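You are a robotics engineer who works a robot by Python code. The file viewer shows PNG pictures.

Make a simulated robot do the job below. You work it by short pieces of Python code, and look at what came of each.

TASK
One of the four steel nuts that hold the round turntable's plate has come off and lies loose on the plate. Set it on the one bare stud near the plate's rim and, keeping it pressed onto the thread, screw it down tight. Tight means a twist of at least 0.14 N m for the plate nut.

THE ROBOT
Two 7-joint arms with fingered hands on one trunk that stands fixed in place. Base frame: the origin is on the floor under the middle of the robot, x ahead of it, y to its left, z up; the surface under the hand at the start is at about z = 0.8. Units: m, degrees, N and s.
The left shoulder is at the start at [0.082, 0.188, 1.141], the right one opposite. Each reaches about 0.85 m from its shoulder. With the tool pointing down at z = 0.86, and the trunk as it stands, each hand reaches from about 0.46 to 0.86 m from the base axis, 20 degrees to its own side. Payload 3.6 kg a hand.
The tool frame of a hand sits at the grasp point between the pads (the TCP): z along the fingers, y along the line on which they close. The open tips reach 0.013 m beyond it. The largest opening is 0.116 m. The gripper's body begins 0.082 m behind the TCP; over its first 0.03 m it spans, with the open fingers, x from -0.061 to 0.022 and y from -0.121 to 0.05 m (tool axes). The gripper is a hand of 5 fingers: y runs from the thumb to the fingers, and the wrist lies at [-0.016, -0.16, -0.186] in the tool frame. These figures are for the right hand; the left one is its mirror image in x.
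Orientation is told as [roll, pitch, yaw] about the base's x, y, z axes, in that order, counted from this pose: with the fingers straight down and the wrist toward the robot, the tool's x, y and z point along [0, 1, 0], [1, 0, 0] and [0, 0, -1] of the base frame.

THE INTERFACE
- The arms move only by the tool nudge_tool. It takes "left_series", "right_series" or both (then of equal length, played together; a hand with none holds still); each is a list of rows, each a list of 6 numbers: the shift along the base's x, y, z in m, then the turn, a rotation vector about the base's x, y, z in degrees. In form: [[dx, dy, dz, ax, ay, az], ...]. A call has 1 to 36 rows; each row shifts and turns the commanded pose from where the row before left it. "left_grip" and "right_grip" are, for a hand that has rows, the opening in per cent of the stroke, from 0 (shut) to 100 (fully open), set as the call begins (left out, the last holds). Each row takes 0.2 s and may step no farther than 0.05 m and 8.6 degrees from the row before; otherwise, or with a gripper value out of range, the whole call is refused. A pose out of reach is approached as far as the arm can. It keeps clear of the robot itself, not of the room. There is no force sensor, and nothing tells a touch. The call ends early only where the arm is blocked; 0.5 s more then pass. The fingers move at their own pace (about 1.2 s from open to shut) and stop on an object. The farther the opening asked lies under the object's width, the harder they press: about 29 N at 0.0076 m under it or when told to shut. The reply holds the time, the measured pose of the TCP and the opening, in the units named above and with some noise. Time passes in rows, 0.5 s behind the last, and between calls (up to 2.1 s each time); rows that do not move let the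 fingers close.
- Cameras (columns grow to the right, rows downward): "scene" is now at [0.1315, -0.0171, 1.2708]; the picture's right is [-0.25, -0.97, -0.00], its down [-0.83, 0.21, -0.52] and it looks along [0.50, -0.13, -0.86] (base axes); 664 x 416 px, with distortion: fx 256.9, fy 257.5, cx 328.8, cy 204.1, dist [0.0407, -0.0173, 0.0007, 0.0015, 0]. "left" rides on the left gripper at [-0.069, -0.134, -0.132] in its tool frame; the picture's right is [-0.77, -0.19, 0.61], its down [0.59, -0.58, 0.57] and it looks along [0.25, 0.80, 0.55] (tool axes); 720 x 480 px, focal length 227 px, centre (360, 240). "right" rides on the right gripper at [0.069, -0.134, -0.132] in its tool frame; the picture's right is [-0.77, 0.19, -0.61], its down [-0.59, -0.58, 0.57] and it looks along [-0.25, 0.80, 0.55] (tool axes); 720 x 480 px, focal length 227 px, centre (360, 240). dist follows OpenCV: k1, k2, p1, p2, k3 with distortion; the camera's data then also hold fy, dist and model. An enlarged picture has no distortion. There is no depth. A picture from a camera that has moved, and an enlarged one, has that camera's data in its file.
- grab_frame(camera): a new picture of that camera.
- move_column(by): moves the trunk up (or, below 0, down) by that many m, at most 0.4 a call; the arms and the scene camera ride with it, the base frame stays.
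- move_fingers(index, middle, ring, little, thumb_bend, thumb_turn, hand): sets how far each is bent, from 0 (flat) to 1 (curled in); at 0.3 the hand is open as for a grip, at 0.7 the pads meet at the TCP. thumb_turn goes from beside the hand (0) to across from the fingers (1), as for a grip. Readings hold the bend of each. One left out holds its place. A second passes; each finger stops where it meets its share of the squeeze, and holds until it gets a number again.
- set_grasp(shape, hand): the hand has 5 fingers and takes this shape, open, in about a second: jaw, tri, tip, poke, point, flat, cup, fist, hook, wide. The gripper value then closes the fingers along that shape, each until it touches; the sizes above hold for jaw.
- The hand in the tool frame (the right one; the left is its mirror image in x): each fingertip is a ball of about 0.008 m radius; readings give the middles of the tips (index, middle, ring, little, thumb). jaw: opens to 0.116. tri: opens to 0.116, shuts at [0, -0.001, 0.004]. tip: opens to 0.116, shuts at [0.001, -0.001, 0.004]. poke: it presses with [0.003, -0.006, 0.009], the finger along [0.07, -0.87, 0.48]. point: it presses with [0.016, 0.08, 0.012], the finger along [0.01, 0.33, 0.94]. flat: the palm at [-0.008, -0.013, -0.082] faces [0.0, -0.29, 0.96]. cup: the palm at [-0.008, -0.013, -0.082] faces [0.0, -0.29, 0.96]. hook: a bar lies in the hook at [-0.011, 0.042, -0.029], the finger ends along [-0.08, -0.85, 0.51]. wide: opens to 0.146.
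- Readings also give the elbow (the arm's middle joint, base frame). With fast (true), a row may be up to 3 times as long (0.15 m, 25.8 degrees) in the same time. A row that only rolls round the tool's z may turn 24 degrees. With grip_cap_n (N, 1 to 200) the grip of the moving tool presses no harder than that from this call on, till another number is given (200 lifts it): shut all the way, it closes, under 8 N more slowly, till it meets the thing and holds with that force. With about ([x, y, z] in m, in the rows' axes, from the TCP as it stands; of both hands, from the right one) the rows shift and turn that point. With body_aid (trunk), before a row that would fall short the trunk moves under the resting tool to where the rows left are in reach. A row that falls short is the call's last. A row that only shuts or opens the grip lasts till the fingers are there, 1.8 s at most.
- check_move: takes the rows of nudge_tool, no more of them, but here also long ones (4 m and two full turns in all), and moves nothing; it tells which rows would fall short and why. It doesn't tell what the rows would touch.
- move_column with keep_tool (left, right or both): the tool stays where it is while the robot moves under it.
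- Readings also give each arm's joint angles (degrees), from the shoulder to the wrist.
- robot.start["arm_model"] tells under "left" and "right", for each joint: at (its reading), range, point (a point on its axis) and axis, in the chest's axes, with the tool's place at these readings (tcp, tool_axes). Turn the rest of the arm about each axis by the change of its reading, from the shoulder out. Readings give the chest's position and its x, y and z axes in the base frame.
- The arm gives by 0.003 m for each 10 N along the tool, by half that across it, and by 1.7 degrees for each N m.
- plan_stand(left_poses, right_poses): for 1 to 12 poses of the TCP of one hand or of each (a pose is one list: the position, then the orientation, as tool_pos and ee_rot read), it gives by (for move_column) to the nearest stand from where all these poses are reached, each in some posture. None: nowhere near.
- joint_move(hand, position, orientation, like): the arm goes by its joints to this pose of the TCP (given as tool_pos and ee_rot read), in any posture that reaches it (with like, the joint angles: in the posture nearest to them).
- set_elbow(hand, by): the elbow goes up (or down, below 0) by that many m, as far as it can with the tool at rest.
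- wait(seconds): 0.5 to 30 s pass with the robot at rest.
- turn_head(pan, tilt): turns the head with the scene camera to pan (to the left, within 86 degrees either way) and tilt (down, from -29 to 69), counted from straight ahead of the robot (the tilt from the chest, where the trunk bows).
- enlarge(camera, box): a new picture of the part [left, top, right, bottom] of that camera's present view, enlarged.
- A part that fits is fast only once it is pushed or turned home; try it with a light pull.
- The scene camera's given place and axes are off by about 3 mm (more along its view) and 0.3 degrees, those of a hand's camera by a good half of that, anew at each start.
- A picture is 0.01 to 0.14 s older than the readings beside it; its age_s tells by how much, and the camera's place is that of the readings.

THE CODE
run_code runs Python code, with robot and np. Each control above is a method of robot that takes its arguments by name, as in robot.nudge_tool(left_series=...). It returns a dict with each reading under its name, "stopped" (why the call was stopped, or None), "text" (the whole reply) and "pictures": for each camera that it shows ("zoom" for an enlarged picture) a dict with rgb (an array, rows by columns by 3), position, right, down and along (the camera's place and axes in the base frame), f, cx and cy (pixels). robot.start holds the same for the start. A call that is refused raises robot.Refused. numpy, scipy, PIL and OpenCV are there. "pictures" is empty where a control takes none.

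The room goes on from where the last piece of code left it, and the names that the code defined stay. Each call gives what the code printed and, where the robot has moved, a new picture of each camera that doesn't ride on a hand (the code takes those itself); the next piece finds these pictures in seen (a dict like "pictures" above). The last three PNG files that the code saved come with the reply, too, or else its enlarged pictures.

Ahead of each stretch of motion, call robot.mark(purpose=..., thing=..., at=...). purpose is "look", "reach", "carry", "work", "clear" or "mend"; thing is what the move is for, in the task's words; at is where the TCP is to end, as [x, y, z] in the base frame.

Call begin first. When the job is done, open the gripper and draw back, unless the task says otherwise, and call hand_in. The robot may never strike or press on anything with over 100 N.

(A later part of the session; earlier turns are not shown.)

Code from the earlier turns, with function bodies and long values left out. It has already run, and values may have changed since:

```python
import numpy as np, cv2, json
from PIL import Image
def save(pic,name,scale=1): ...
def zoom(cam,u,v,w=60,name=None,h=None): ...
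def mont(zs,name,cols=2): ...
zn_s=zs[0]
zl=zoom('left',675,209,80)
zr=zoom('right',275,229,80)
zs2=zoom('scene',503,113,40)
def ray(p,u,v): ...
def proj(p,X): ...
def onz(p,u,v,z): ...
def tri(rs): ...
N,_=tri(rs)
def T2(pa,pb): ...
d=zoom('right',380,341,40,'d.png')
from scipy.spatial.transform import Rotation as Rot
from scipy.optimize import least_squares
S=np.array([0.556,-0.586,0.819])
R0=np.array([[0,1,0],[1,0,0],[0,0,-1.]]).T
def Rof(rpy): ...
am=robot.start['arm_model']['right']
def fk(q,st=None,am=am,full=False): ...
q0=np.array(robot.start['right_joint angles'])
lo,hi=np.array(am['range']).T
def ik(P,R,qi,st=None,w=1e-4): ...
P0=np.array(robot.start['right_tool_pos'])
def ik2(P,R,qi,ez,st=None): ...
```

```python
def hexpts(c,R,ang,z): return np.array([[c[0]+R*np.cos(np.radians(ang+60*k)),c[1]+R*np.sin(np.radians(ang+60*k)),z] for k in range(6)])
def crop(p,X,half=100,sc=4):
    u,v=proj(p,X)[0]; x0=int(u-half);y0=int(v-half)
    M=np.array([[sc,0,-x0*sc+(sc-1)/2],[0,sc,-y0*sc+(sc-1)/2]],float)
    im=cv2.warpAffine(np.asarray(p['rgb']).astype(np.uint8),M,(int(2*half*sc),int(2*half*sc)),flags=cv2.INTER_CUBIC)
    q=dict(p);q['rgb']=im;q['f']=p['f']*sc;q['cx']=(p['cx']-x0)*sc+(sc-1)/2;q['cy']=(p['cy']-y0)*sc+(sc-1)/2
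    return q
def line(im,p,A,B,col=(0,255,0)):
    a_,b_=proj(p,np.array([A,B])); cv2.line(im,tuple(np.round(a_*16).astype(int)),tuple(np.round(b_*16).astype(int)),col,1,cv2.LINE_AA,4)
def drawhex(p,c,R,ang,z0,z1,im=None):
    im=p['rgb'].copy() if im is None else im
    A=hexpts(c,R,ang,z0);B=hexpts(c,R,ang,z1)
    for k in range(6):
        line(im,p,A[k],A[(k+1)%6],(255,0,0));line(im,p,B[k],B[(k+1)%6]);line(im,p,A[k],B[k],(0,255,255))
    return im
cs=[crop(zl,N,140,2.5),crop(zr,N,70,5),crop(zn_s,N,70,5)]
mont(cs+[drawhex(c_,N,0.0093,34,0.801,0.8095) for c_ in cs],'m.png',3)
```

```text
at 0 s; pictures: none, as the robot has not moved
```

View /workdir/runs/start0/m.png

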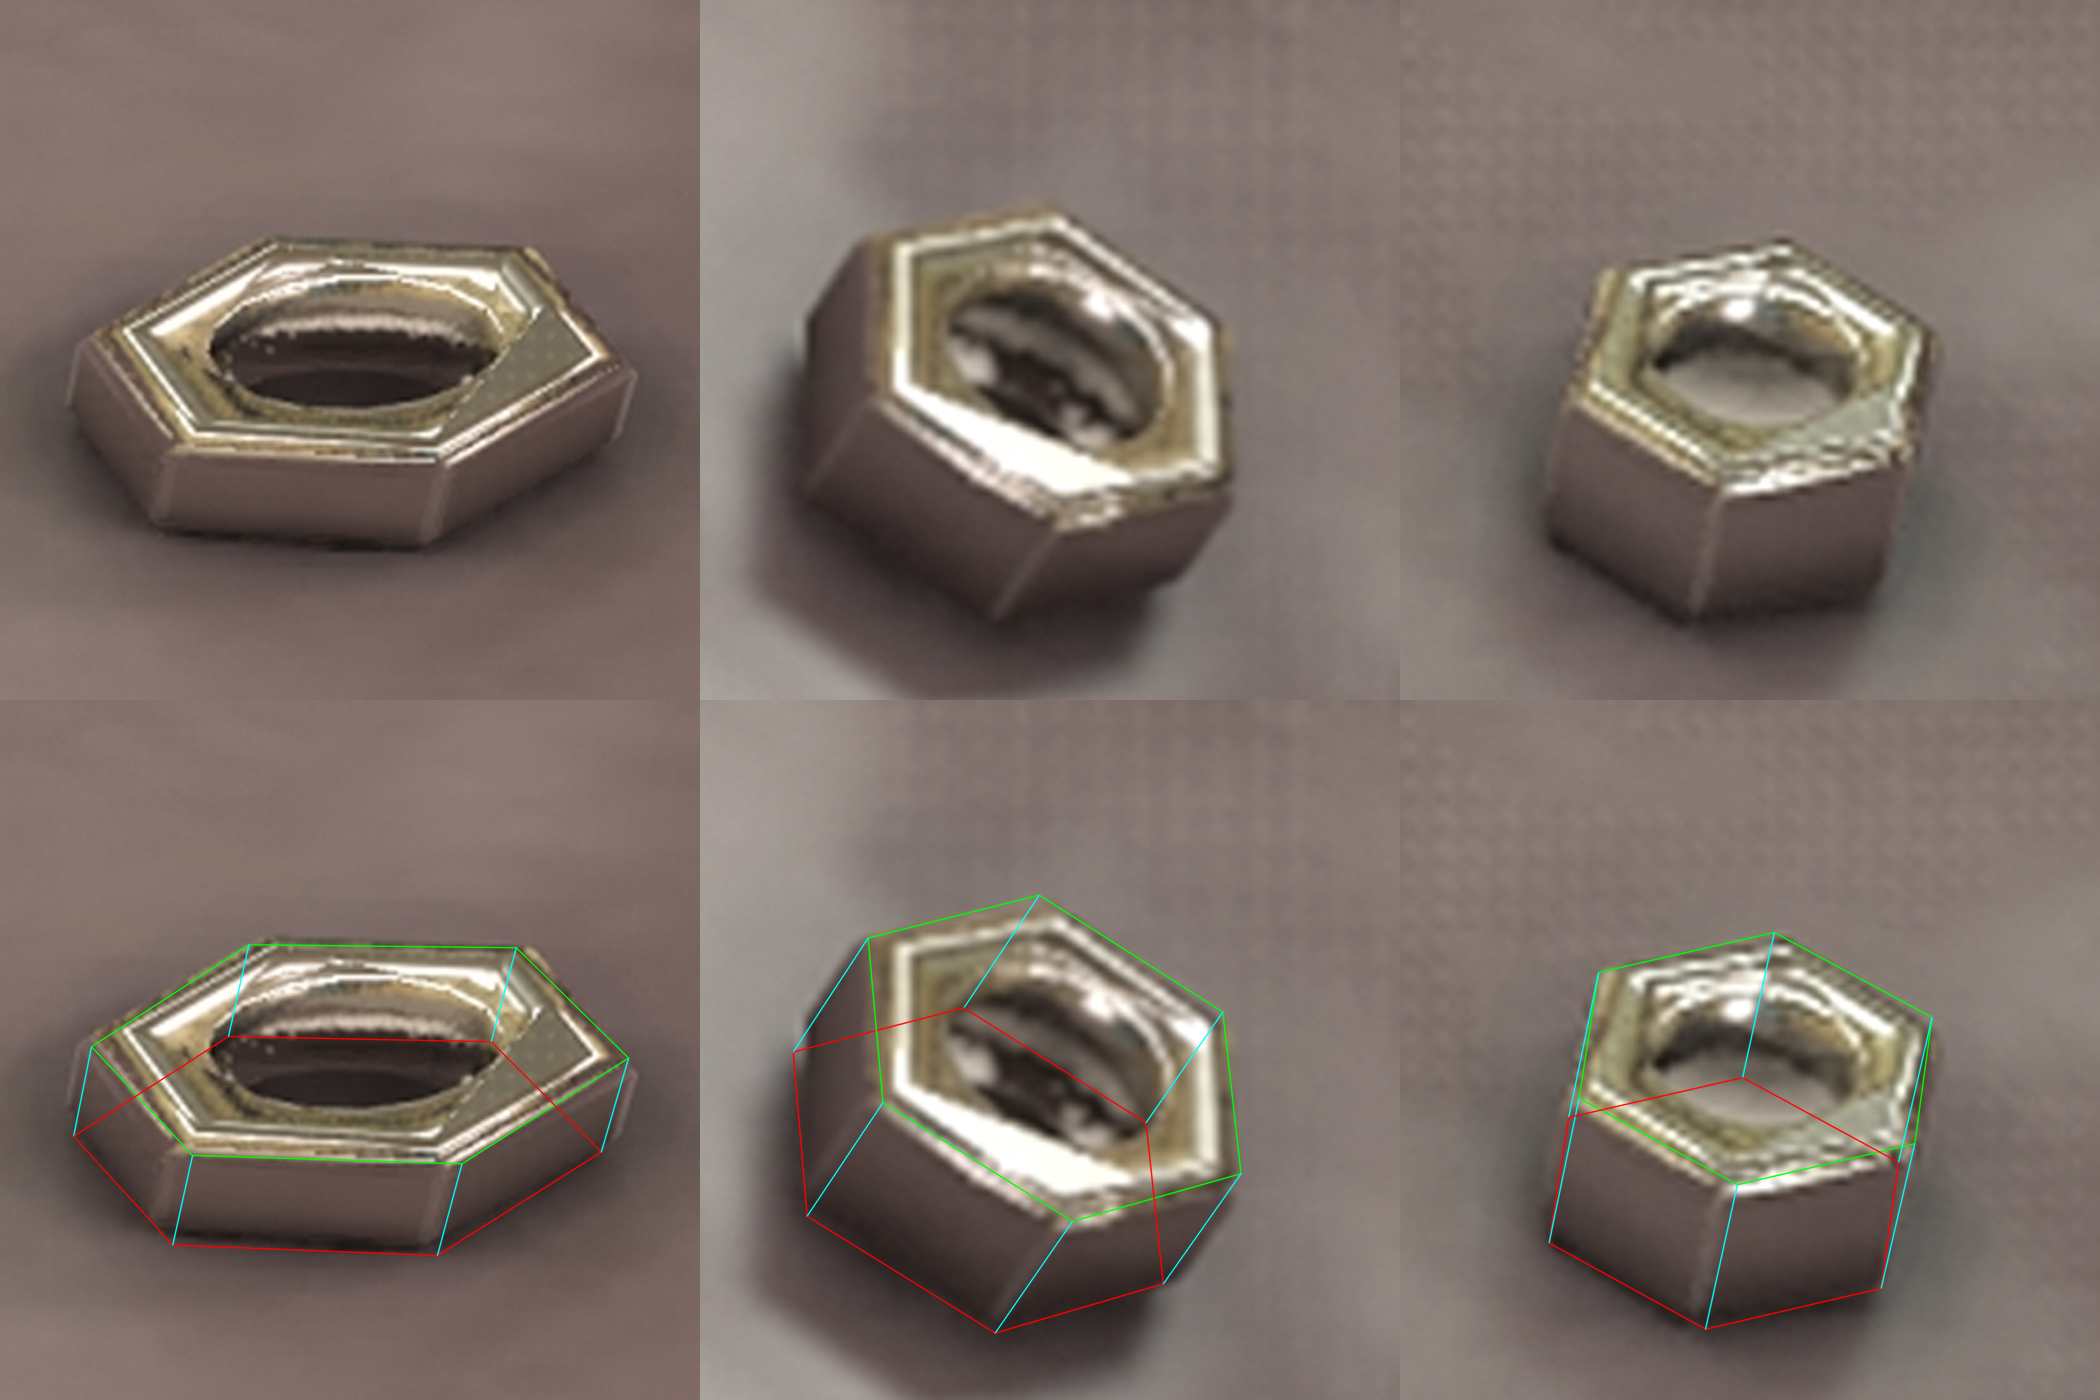

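```python
Ppre=np.array([N[0],N[1],0.90])
qpre,e=ik2(Ppre,Rof([0,0,5]),np.array([40,61,-19,97,48,-62,26.]),1.03); print(qpre,e)
for s in np.linspace(0,1,11):
    P,R,pts=fk(q0+(qpre-q0)*s,full=True)
    print(round(s,1),P,np.round(Rot.from_matrix(R@R0.T).as_euler('xyz',degrees=True)),pts[3],pts[5])
```

```text
[ 41.2547  62.9509 -22.0379  96.4161  50.3796 -59.2644  26.6792] 1.0777003430036567e-11
0.0 [ 0.4431 -0.4016  1.0201] [-0. -0. -0.] [ 0.0541 -0.3808  1.3798] [ 0.2828 -0.4177  1.2062]
0.1 [ 0.4805 -0.4075  1.0225] [-2. -6.  1.] [ 0.0611 -0.4139  1.351 ] [ 0.303  -0.422   1.1923]
0.2 [ 0.5146 -0.4126  1.0235] [ -3. -10.   2.] [ 0.0711 -0.4421  1.3185] [ 0.3238 -0.4234  1.1786]
0.3 [ 0.5451 -0.4165  1.0218] [ -4. -14.   1.] [ 0.0842 -0.4647  1.283 ] [ 0.3452 -0.4219  1.1653]
0.4 [ 0.5718 -0.418   1.0162] [ -5. -16.   0.] [ 0.1002 -0.4812  1.2455] [ 0.3668 -0.4177  1.1525]
0.5 [ 0.5948 -0.416   1.0058] [ -5. -16.  -1.] [ 0.1188 -0.4912  1.207 ] [ 0.3886 -0.4106  1.1402]
0.6 [ 0.6141 -0.4087  0.9906] [ -5. -15.  -2.] [ 0.1394 -0.4945  1.1684] [ 0.4103 -0.4007  1.1285]
0.7 [ 0.6298 -0.3946  0.971 ] [ -4. -13.  -2.] [ 0.1617 -0.4909  1.1306] [ 0.4319 -0.388   1.1172]
0.8 [ 0.6415 -0.3724  0.9482] [-3. -9. -2.] [ 0.1849 -0.4807  1.0944] [ 0.453  -0.3722  1.1065]
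0.9 [ 0.6489 -0.3411  0.9238] [-2. -5.  1.] [ 0.2084 -0.4639  1.0606] [ 0.4735 -0.3533  1.0961]
1.0 [ 0.6511 -0.3008  0.9   ] [0. 0. 5.] [ 0.2315 -0.441   1.03  ] [ 0.4931 -0.3309  1.0863]
at 0 s; pictures: none, as the robot has not moved
```

```python
def show(r,keys=('time','right_tool_pos','right_ee_rot','right_gripper_width','right_bend','right_fingertips','right_joint angles','right_elbow','chest position','stopped')):
    for k in keys: print(k,r.get(k))
robot.mark(purpose='reach',thing='loose plate nut',at=[float(N[0]),float(N[1]),0.814])
r=robot.set_grasp(shape='tri',hand='right'); show(r)
r=robot.joint_move(hand='right',position=[float(x) for x in Ppre],orientation=[0,0,5],like=[float(x) for x in qpre]); show(r)
st=r
g=robot.grab_frame(camera='right')['pictures']['right']; save(g,'r.png')
u,v=proj(g,N)[0]; print(u,v)
z1=zoom('right',u,v,60,'z1.png',h=40)
```

```text
time 0.9
right_tool_pos [0.4429, -0.403, 1.0193]
right_ee_rot [0.0, 0.0, -0.1]
right_gripper_width 0.1069
right_bend [0.3, 0.3, 0.93, 0.92, 0.36, 0.98]
right_fingertips [[0.01, 0.0654, 0.005], [-0.0101, 0.0657, 0.0042], [-0.0271, -0.0239, -0.0484], [-0.0379, -0.0276, -0.0511], [-0.0005, -0.0669, 0.004]]
right_joint angles [21.9, 146.7, -44.0, 127.0, 25.4, 3.1, 106.5]
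right_elbow [0.0552, -0.3814, 1.377]
chest position [0.0418, 0.0009, 1.1332]
stopped None
time 4.6
right_tool_pos [0.6517, -0.3002, 0.9]
right_ee_rot [-0.1, 0.0, 5.1]
right_gripper_width 0.1155
right_bend [0.3, 0.3, 0.94, 0.96, 0.28, 0.98]
right_fingertips [[0.01, 0.0654, 0.005], [-0.0101, 0.0657, 0.0042], [-0.0256, -0.0277, -0.051], [-0.0368, -0.0294, -0.0592], [-0.0005, -0.0669, 0.004]]
right_joint angles [41.1, 62.3, -21.5, 96.6, 49.8, -59.9, 26.6]
right_elbow [0.2325, -0.4403, 1.0287]
chest position [0.0416, -0.0008, 1.1329]
stopped None
306.08039476021867 322.4171846215304
at 5 s; pictures: scene, r.png, z1.png
```

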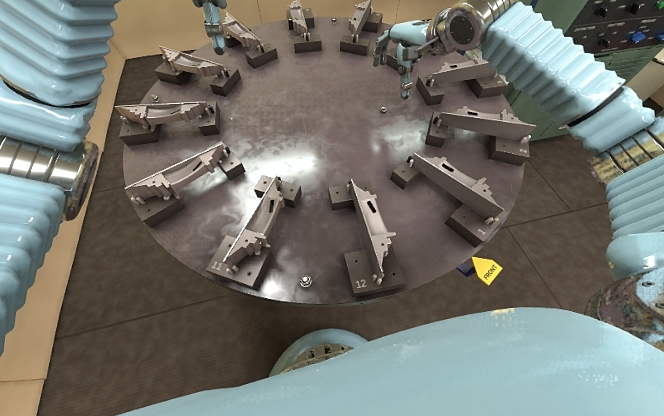

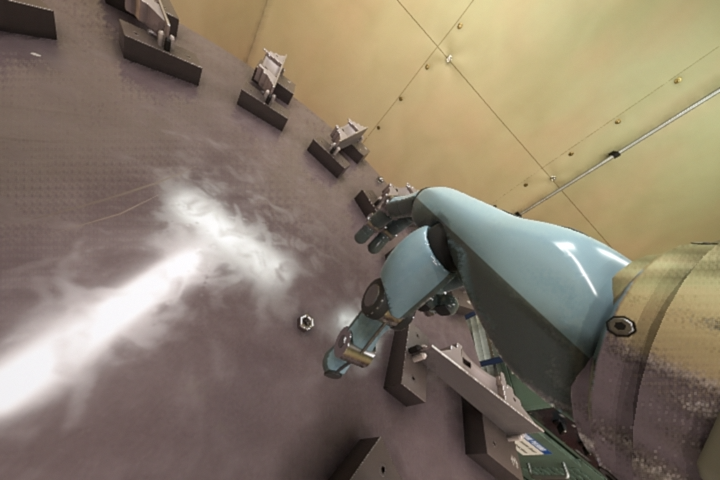

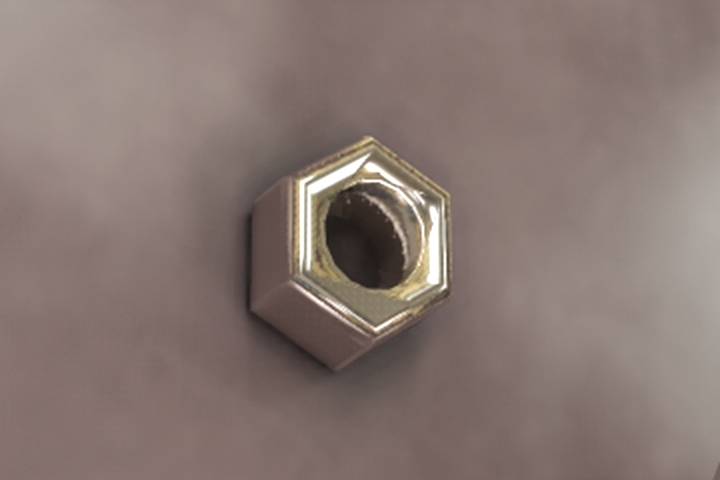

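```python
print(tri([ray(zn_s,330,211),ray(zl,364,231),ray(zr,1081-720,238),ray(z1,376,235)]), onz(z1,376,235,0.8095))
pts=[(370,138),(451,195),(452,300),(373,343),(292,281),(292,177)]
P=np.array([onz(z1,u,v,0.8085) for u,v in pts]); c=P.mean(0); print(c,np.linalg.norm(P-c,axis=1),np.degrees(np.arctan2((P-c)[:,1],(P-c)[:,0])))
print(tri([ray(zr,1081-720,238),ray(z1,376,235)]))
c1=crop(z1,N,150,3)
mont([drawhex(c1,c,0.0093,35,0.801,0.8085)],'m.png',1)
```

```text
(array([ 0.6518, -0.3011,  0.8093]), [np.float64(0.0005392694579834336), np.float64(0.0003830010938970938), np.float64(0.0006209433158026944), np.float64(0.0010823784042229192)]) [ 0.6528 -0.3016  0.8095]
[ 0.653  -0.3017  0.8085] [0.0094 0.0095 0.0094 0.0094 0.0092 0.0094] [  30.8599  -29.7817  -92.2335 -150.5389  149.7383   88.786 ]
(array([ 0.6524, -0.3011,  0.809 ]), [np.float64(0.0008227464288053606), np.float64(0.0008227464288053699)])
at 5 s; pictures: m.png
```

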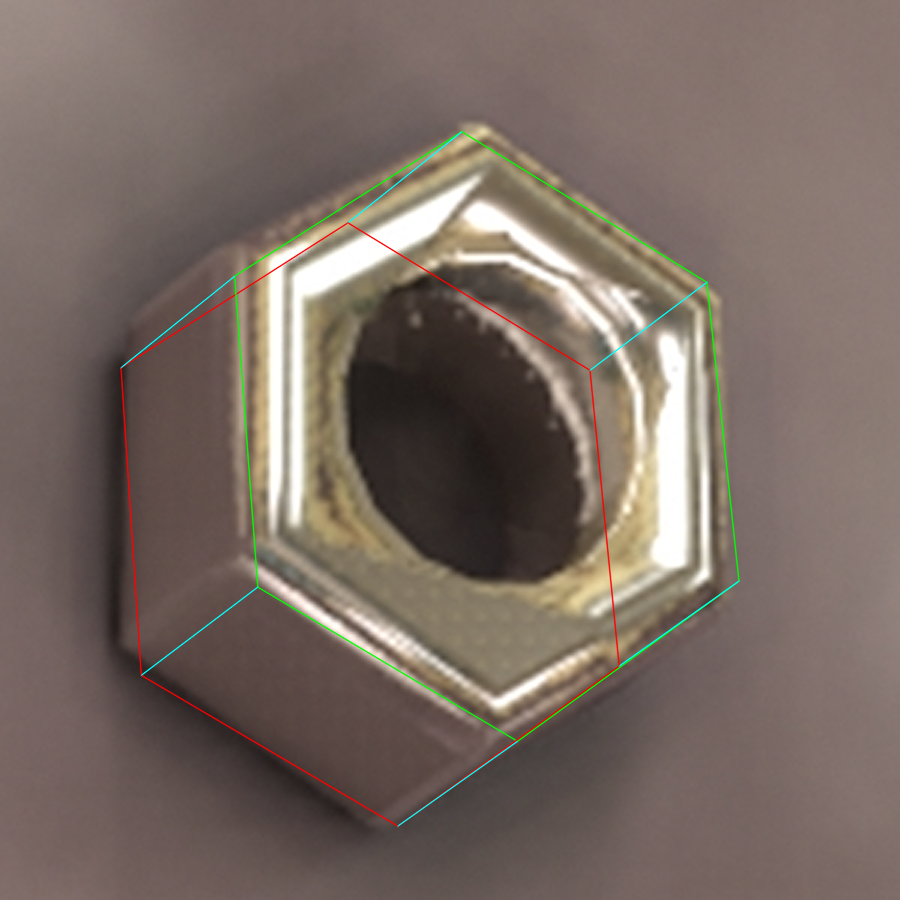

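```python
N=np.array([0.652,-0.3012,0.8093])
cmd=np.array([*Ppre,5.0])   # commanded x,y,z,yaw
log=[]
def ease(n):
    t=np.linspace(0,1,n+1); return np.diff(t*t*(3-2*t))
def go(target,n,grip=None,hold=0,lin=False,**kw):
    global cmd,st
    dlt=np.array(target,float)-cmd
    w=np.ones(n)/n if lin else ease(n)
    rows=[[dlt[0]*k,dlt[1]*k,dlt[2]*k,0,0,dlt[3]*k] for k in w]+[[0]*6]*hold
    return rows_(rows,grip,**kw)
def rows_(rows,grip=None,**kw):
    global cmd,st
    rows=[[float(x) for x in r_] for r_ in rows]
    if grip is not None: kw['right_grip']=grip
    r=robot.nudge_tool(right_series=rows,**kw)
    s=np.sum(rows,0); cmd=cmd+s[[0,1,2,5]]
    st=r; log.append((cmd.copy(),{k:v for k,v in r.items() if k!='pictures'}))
    print('t',r['time'],'cmd',cmd,'pos',r['right_tool_pos'],'rot',r['right_ee_rot'],'w',r['right_gripper_width'],'stop',r['stopped'])
    return r
def look(cam,X,w=60,name=None):
    g=robot.grab_frame(camera=cam)['pictures'][cam]
    u,v=proj(g,X)[0]
    return zoom(cam,u,v,w,name,h=w*2/3)
r=go([N[0],N[1],0.819,0],7,grip=30); show(r); print(r['text'])
v1=look('right',N,90);v2=look('left',N+[0,0,0.005],120);v3=look('scene',N+[0,0,0.005],60)
mont([v1,v2,v3],'m.png')
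```

```text
t 6.5 cmd [ 0.652  -0.3012  0.819   0.    ] pos [0.6523, -0.3021, 0.8187] rot [0.1, 0.1, 0.4] w 0.0338 stop None
time 6.5
right_tool_pos [0.6523, -0.3021, 0.8187]
right_ee_rot [0.1, 0.1, 0.4]
right_gripper_width 0.0338
right_bend [0.6, 0.6, 0.96, 0.97, 0.57, 1.0]
right_fingertips [[0.0092, 0.0224, 0.0039], [-0.0096, 0.022, 0.0039], [-0.0255, -0.0268, -0.0524], [-0.0371, -0.0288, -0.0616], [-0.0006, -0.0264, 0.0048]]
right_joint angles [35.7, 55.5, -24.1, 93.0, 37.5, -54.4, 32.6]
right_elbow [0.2235, -0.4261, 0.9827]
chest position [0.0416, -0.0008, 1.1329]
stopped None
time: 6.5
left_tool_pos: [0.5977, 0.0357, 1.0726]
left_ee_rot: [0.1, 0.1, 0.0]
left_gripper_width: 0.1158
left_shape: jaw
left_bend: [0.3, 0.3, 0.3, 0.3, 0.3, 0.98]
left_fingertips: [[-0.0084, 0.0662, 0.0048], [0.0095, 0.0664, 0.0055], [0.0276, 0.0662, 0.0002], [0.045, 0.0655, -0.0194], [0.0003, -0.0661, 0.0043]]
left_joint angles: [72.9, 25.7, -22.2, 108.5, 25.0, -114.7, 46.1]
left_elbow: [0.3747, 0.242, 1.0505]
right_tool_pos: [0.6523, -0.3021, 0.8187]
right_ee_rot: [0.1, 0.1, 0.4]
right_gripper_width: 0.0338
right_shape: tri
right_bend: [0.6, 0.6, 0.96, 0.97, 0.57, 1.0]
right_fingertips: [[0.0092, 0.0224, 0.0039], [-0.0096, 0.022, 0.0039], [-0.0255, -0.0268, -0.0524], [-0.0371, -0.0288, -0.0616], [-0.0006, -0.0264, 0.0048]]
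right_joint angles: [35.7, 55.5, -24.1, 93.0, 37.5, -54.4, 32.6]
right_elbow: [0.2235, -0.4261, 0.9827]
right joints allow a turn about the tool's z of: [90.0, -60.0]
trunk travel left (down, up): [-0.325, 0.438]
chest position: [0.0416, -0.0008, 1.1329]
chest axes: [[0.9907, 0.0, -0.1364], [0.0, 1.0, 0.0004], [0.1364, -0.0004, 0.9907]]
head pan, tilt: [-14.3, 59.0]
Traceback (most recent call last):
  File "code14", line 27, in <module>
    v1=look('right',N,90);v2=look('left',N+[0,0,0.005],120);v3=look('scene',N+[0,0,0.005],60)
                             ~~~~^^^^^^^^^^^^^^^^^^^^^^^^^^
  File "code14", line 25, in look
    return zoom(cam,u,v,w,name,h=w*2/3)
  File "code2", line 4, in zoom
    r=robot.enlarge(camera=cam,box=[int(u-w/2),int(v-h/2),int(u+w/2),int(v+h/2)])
Refused: 735 is not a number from 0 to 720
at 6 s; pictures: scene, 039_zoom.png
```

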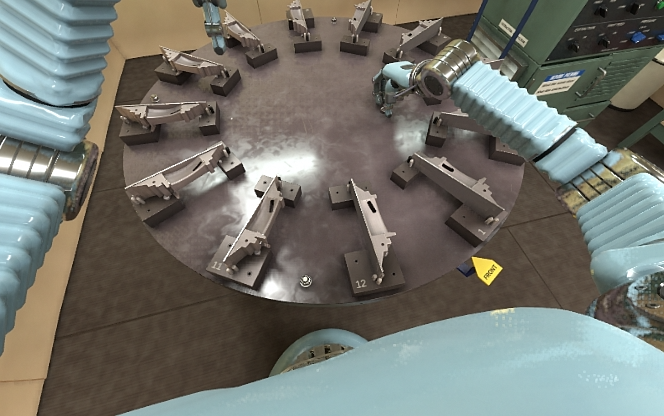

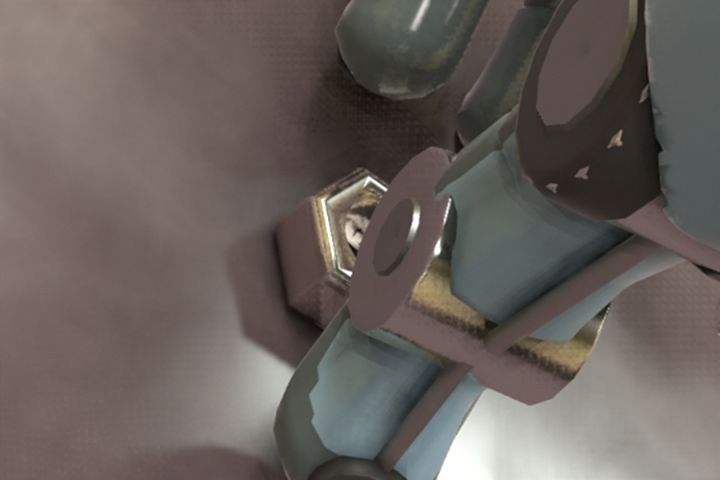

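```python
def look(cam,X,w=60,name=None):
    g=robot.grab_frame(camera=cam)['pictures'][cam]
    H,W=g['rgb'].shape[:2]; h=w*H/W
    u,v=proj(g,X)[0]; u=np.clip(u,w/2+1,W-w/2-1); v=np.clip(v,h/2+1,H-h/2-1)
    return zoom(cam,u,v,w,name,h=h)
def tips(st):
    R=Rof(st['right_ee_rot']); return np.array(st['right_tool_pos'])+np.array(st['right_fingertips'])@R.T
def drawtips(p,st,im=None):
    im=p['rgb'].copy() if im is None else im
    for T in tips(st)[[0,1,4]]:
        dv=T-p['position']; dv/=np.linalg.norm(dv); e1=np.cross(dv,[0,0,1]);e1/=np.linalg.norm(e1);e2=np.cross(dv,e1)
        C=[T+0.008*(e1*np.cos(t)+e2*np.sin(t)) for t in np.linspace(0,2*np.pi,25)]
        for k in range(24): line(im,p,C[k],C[k+1],(255,255,0))
    return im
v2=look('left',N+[0,0,0.005],120);v3=look('scene',N+[0,0,0.008],50)
print(tips(st))
mont([v1,drawhex(v1,N,0.0093,30,0.801,0.809,drawtips(v1,st)),v2,drawhex(v2,N,0.0093,30,0.801,0.809,drawtips(v2,st)),v3,drawhex(v3,N,0.0093,30,0.801,0.809,drawtips(v3,st))],'m.png')
```

```text
[[ 0.6746 -0.2927  0.8148]
 [ 0.6744 -0.3115  0.8147]
 [ 0.6258 -0.3279  0.8711]
 [ 0.6239 -0.3395  0.8803]
 [ 0.6259 -0.3029  0.8139]]
at 6 s; pictures: m.png
```

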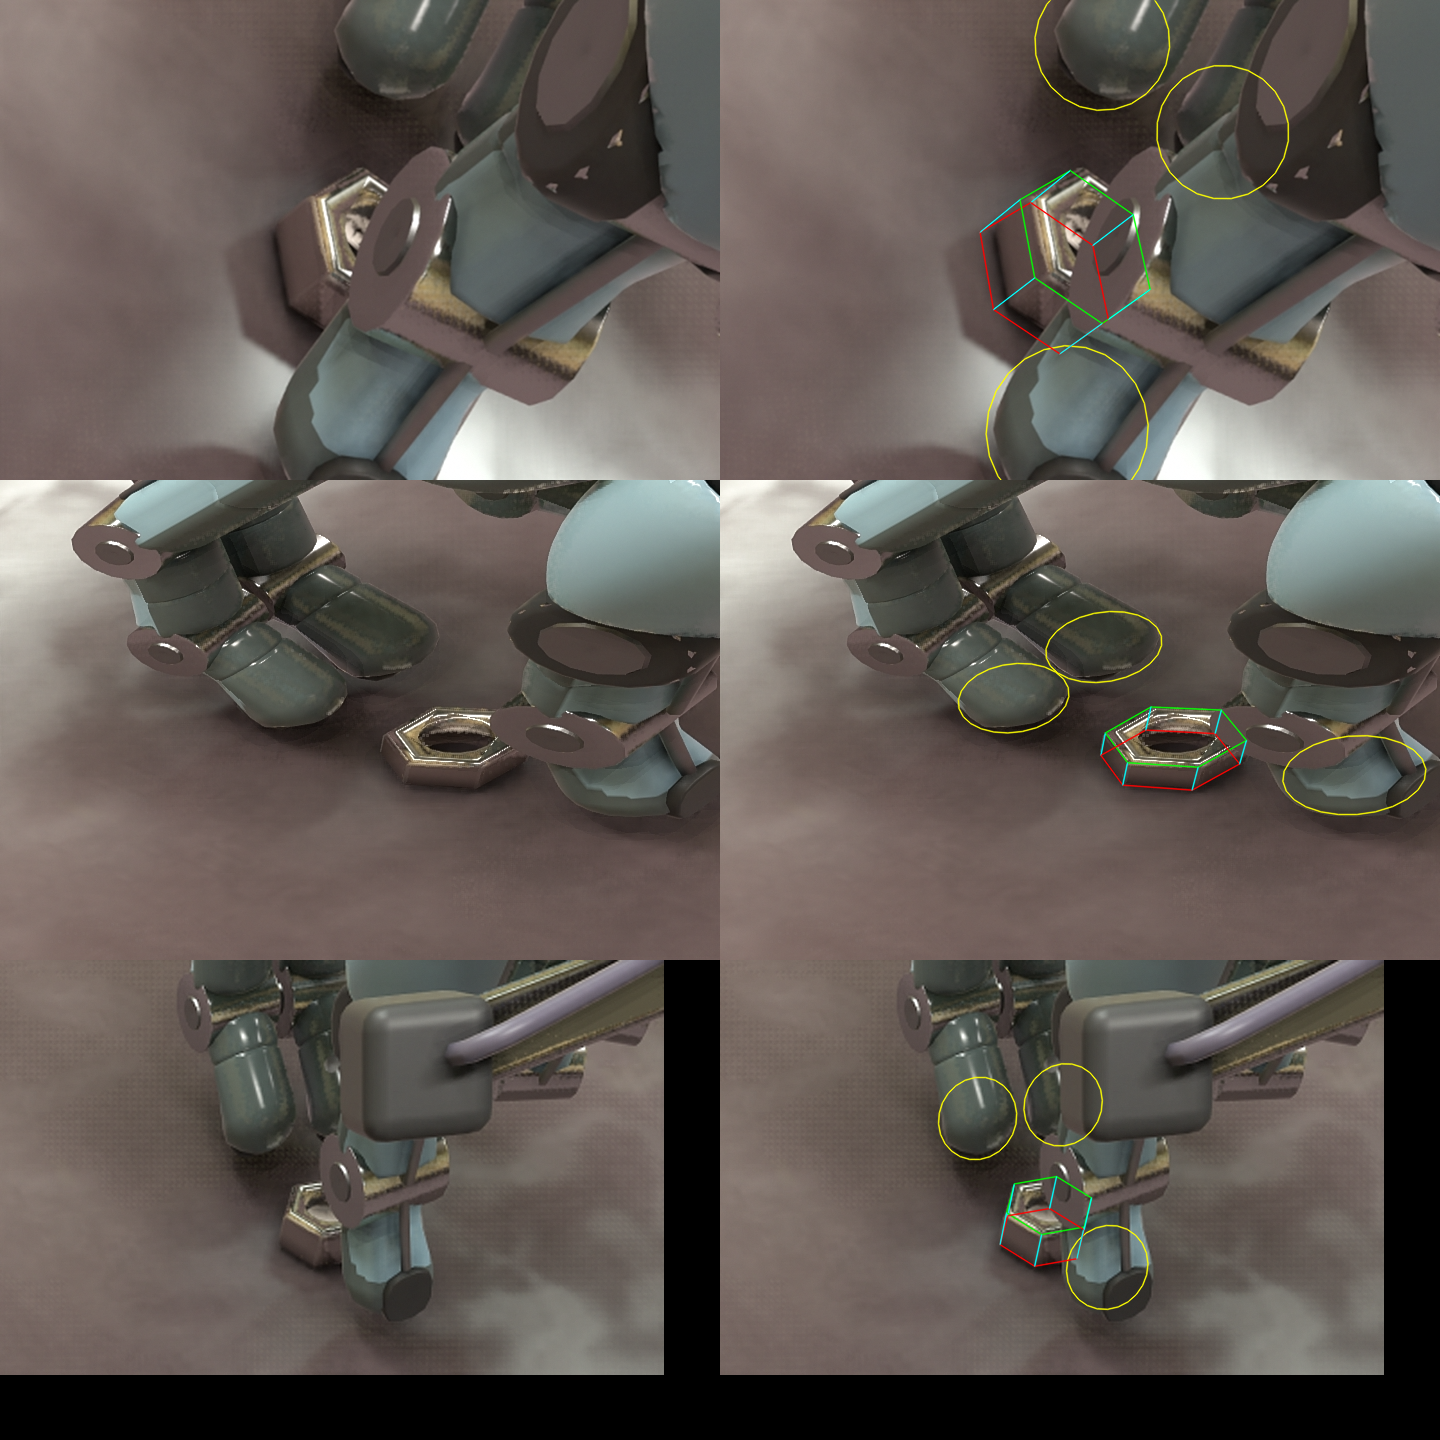

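```python
def totool(X,st): return (np.array(X)-np.array(st['right_tool_pos']))@Rof(st['right_ee_rot'])
X,e=tri([ray(v1,397,236),ray(v2,555,255),ray(v3,341,222)]);print('thumb IP cap',X,e,totool(X,st))
X,e=tri([ray(v2,165,172),ray(v3,192,53)]);print('index DIP cap',X,e,totool(X,st))
X,e=tri([ray(v1,580,55),ray(v2,590,175)]);print('thumb MP cap',X,e,totool(X,st))
X,e=tri([ray(v2,700,310),ray(v3,407,335)]);print('thumb nail',X,e,totool(X,st))
v4=look('left',N+[-0.02,0,0.005],70); v5=look('right',N+[-0.015,0,0.005],130); v6=look('left',N+[0,0,0.05],200)
mont([v4,v5,v6],'m.png')
```

```text
thumb IP cap [ 0.6314 -0.2919  0.8333] [np.float64(0.0009081713775349522), np.float64(0.00020614509107725655), np.float64(0.000850202477246806)] [ 0.0104 -0.0209 -0.0146]
index DIP cap [ 0.6918 -0.2823  0.8296] [np.float64(0.00017851913475194997), np.float64(0.00017851913475210054)] [ 0.0195  0.0396 -0.011 ]
thumb MP cap [ 0.6252 -0.2851  0.8686] [np.float64(0.0010449968306105852), np.float64(0.0010449968306104375)] [ 0.0172 -0.0271 -0.0498]
thumb nail [ 0.6176 -0.3043  0.8137] [np.float64(0.00030680061281934294), np.float64(0.00030680061281927127)] [-0.002  -0.0347  0.005 ]
at 6 s; pictures: m.png
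```

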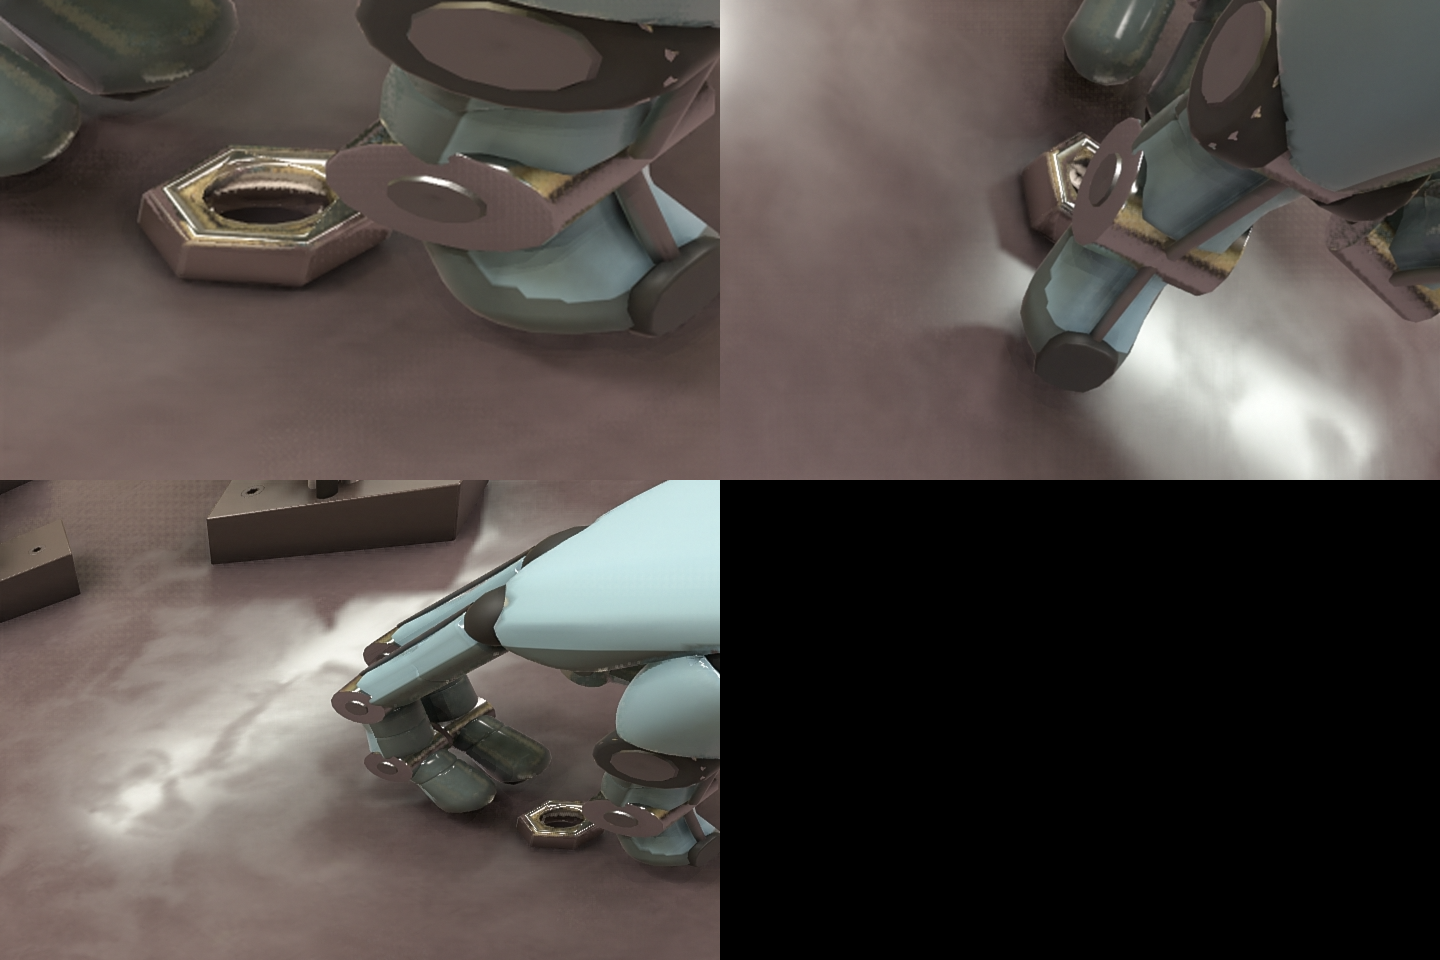

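```python
r=go([cmd[0]+0.0006,cmd[1]+0.0007,0.8132,0],3,grip=22)
print(r['right_fingertips'])
r=rows_([[0]*6],grip=0,grip_cap_n=15); show(r)
v1=look('right',N,70);v2=look('left',N+[0,0,0.005],80);v3=look('scene',N+[0,0,0.004],40)
print(tips(st))
mont([v1,drawhex(v1,N,0.0093,30,0.801,0.809,drawtips(v1,st)),v2,drawhex(v2,N,0.0093,30,0.801,0.809,drawtips(v2,st)),v3,drawhex(v3,N,0.0093,30,0.801,0.809,drawtips(v3,st))],'m.png')
```

```text
t 7.3 cmd [ 0.6526 -0.3005  0.8132  0.    ] pos [0.6519, -0.3002, 0.8128] rot [0.1, 0.0, 0.4] w 0.0249 stop None
[[0.0089, 0.0203, 0.0039], [-0.0095, 0.0213, 0.004], [-0.0244, -0.0266, -0.0505], [-0.0366, -0.0289, -0.0601], [0.0, -0.0207, 0.0037]]
t 8.6 cmd [ 0.6526 -0.3005  0.8132  0.    ] pos [0.6518, -0.3001, 0.8135] rot [0.1, 0.1, 0.4] w 0.0155 stop None
time 8.6
right_tool_pos [0.6518, -0.3001, 0.8135]
right_ee_rot [0.1, 0.1, 0.4]
right_gripper_width 0.0155
right_bend [0.67, 0.68, 0.97, 0.98, 0.66, 1.0]
right_fingertips [[0.009, 0.0122, 0.0049], [-0.0094, 0.0108, 0.0042], [-0.0252, -0.0282, -0.0545], [-0.0369, -0.0293, -0.0637], [0.0002, -0.0149, 0.0035]]
right_joint angles [35.6, 55.0, -24.3, 92.5, 37.1, -54.0, 32.6]
right_elbow [0.2256, -0.4208, 0.9809]
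chest position [0.0414, -0.0006, 1.1329]
stopped None
[[ 0.6639 -0.291   0.8086]
 [ 0.6627 -0.3094  0.8093]
 [ 0.6239 -0.3256  0.868 ]
 [ 0.6229 -0.3373  0.8772]
 [ 0.6369 -0.3     0.81  ]]
at 9 s; pictures: scene, m.png
```

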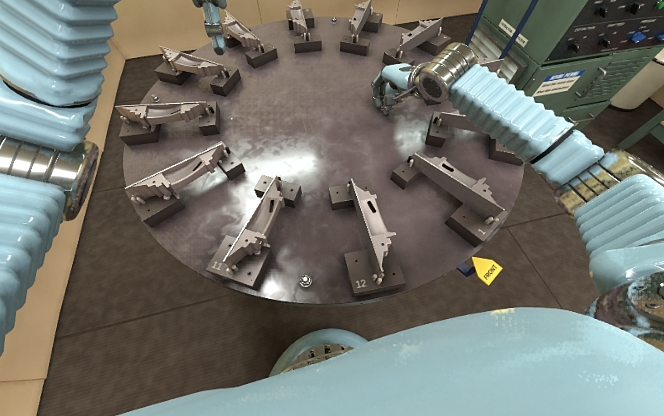

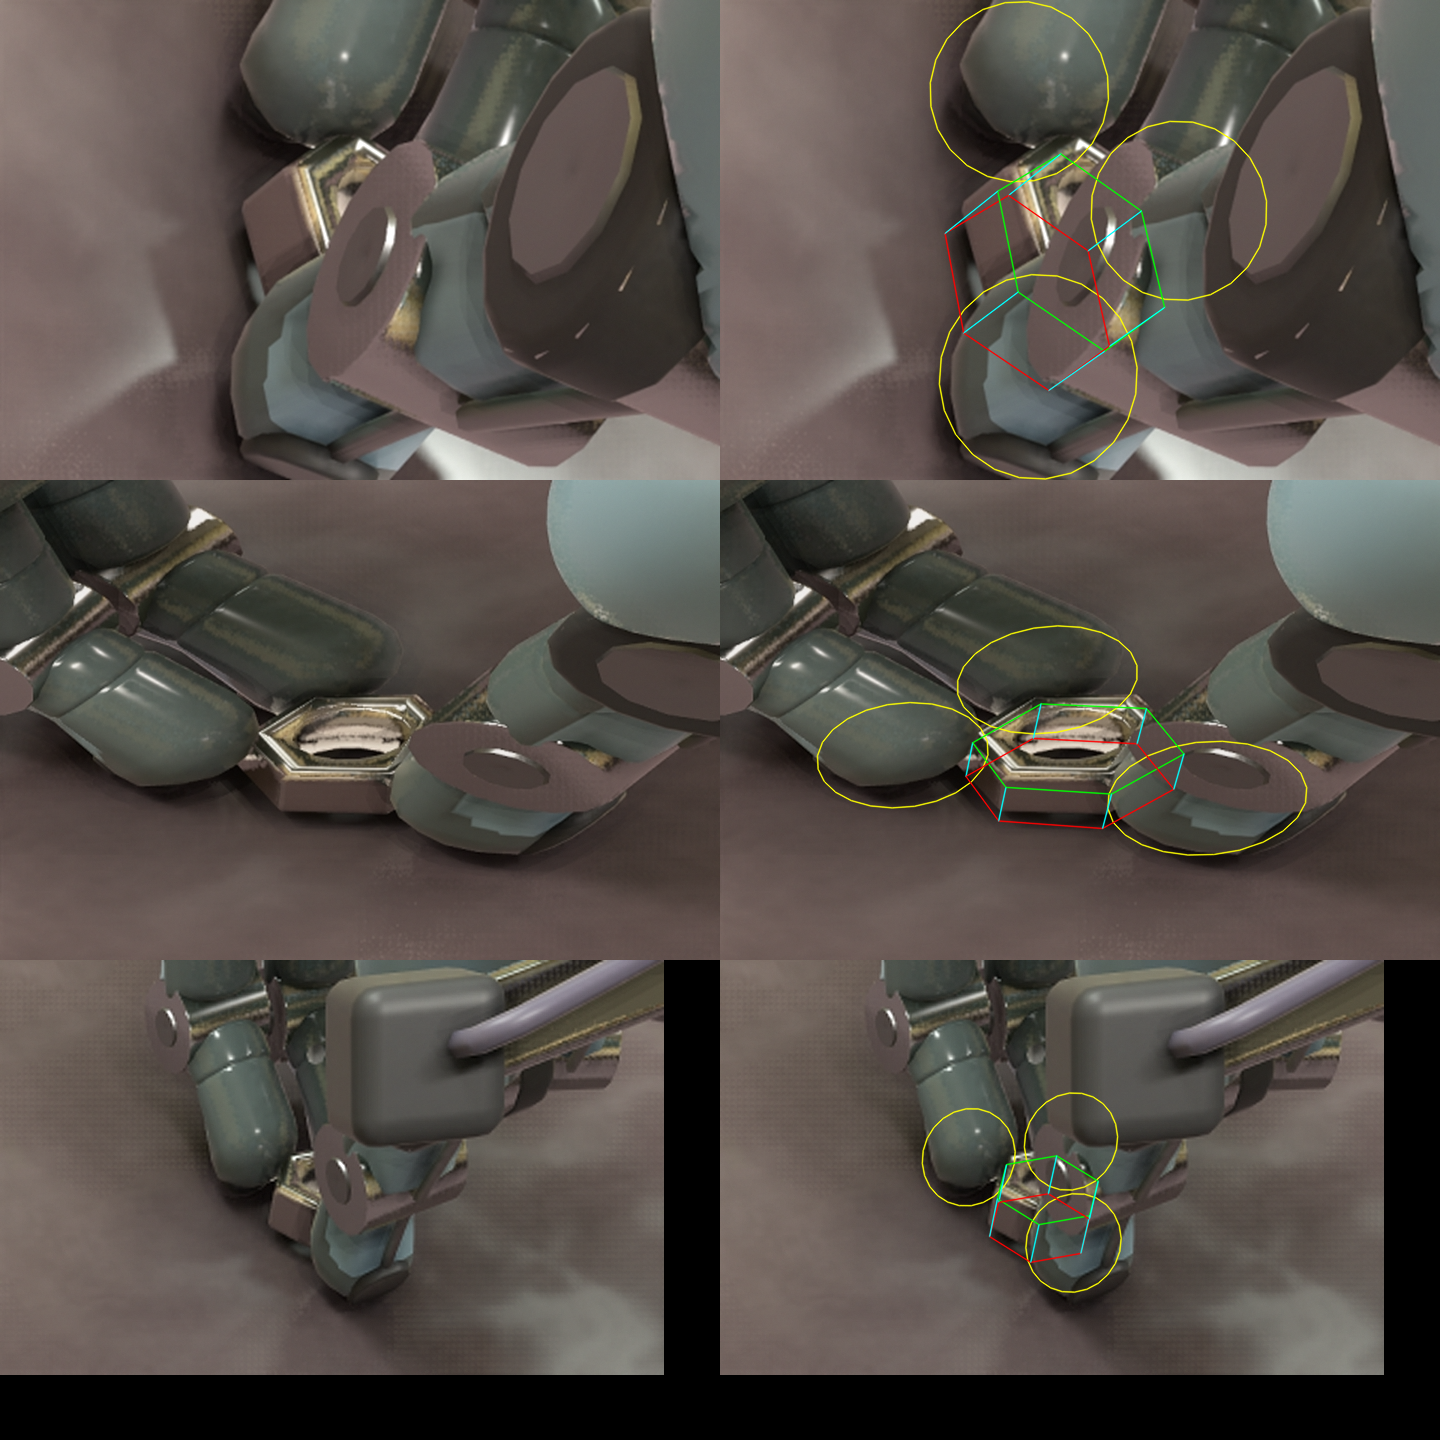

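```python
v1=look('right',N+[0,0.003,0.0],36);v2=look('left',N+[0,0,0.0],50);v3=look('scene',N+[0,0.003,0.0],24)
def up(p,sc):
    q=dict(p);q['rgb']=cv2.resize(np.asarray(p['rgb']).astype(np.uint8),None,fx=sc,fy=sc,interpolation=cv2.INTER_CUBIC);q['f']=p['f']*sc;q['cx']=p['cx']*sc+(sc-1)/2;q['cy']=p['cy']*sc+(sc-1)/2;return q
mont([v1,v2,v3],'m.png')
```

```text
at 9 s; pictures: m.png
```

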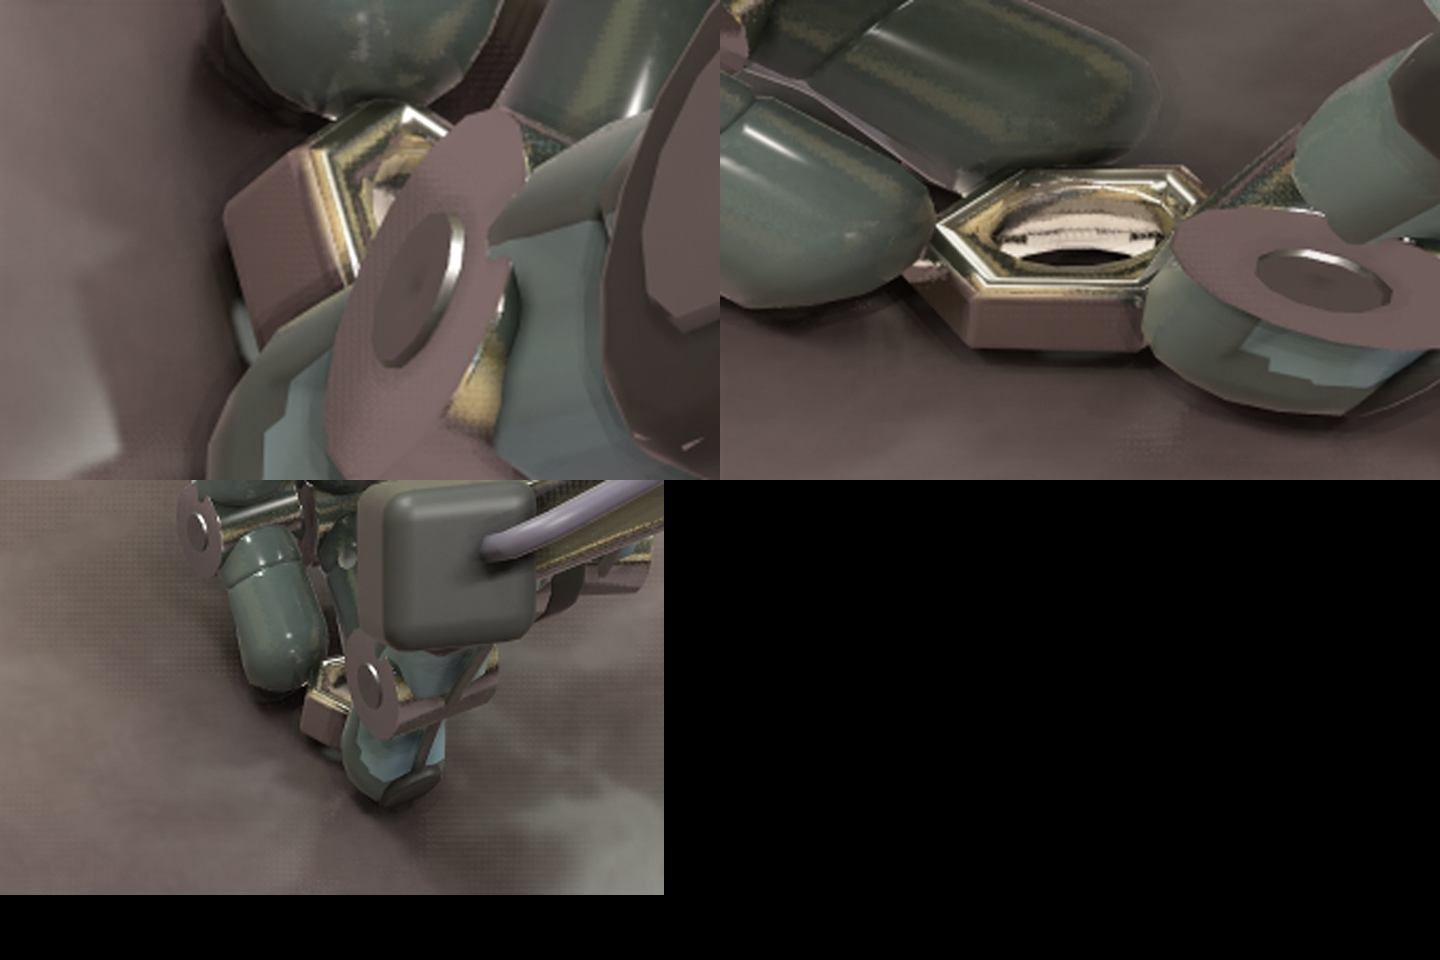

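```python
w1=crop(v1,N+[0,0.002,0],170,3); w2=crop(v2,N+[0,0,-0.001],180,3); w3=crop(v3,N+[0,0.002,0],65,8)
def grid(im,step=100):
    im=im.copy()
    for x in range(0,im.shape[1],step):
        for y in range(0,im.shape[0],step): cv2.drawMarker(im,(x,y),(0,255,255),cv2.MARKER_CROSS,7,1)
    return im
Image.fromarray(grid(w1['rgb'])).save('w1.png');Image.fromarray(grid(w2['rgb'])).save('w2.png');Image.fromarray(grid(w3['rgb'])).save('w3.png')
```

```text
at 9 s; pictures: w1.png, w2.png, w3.png
```

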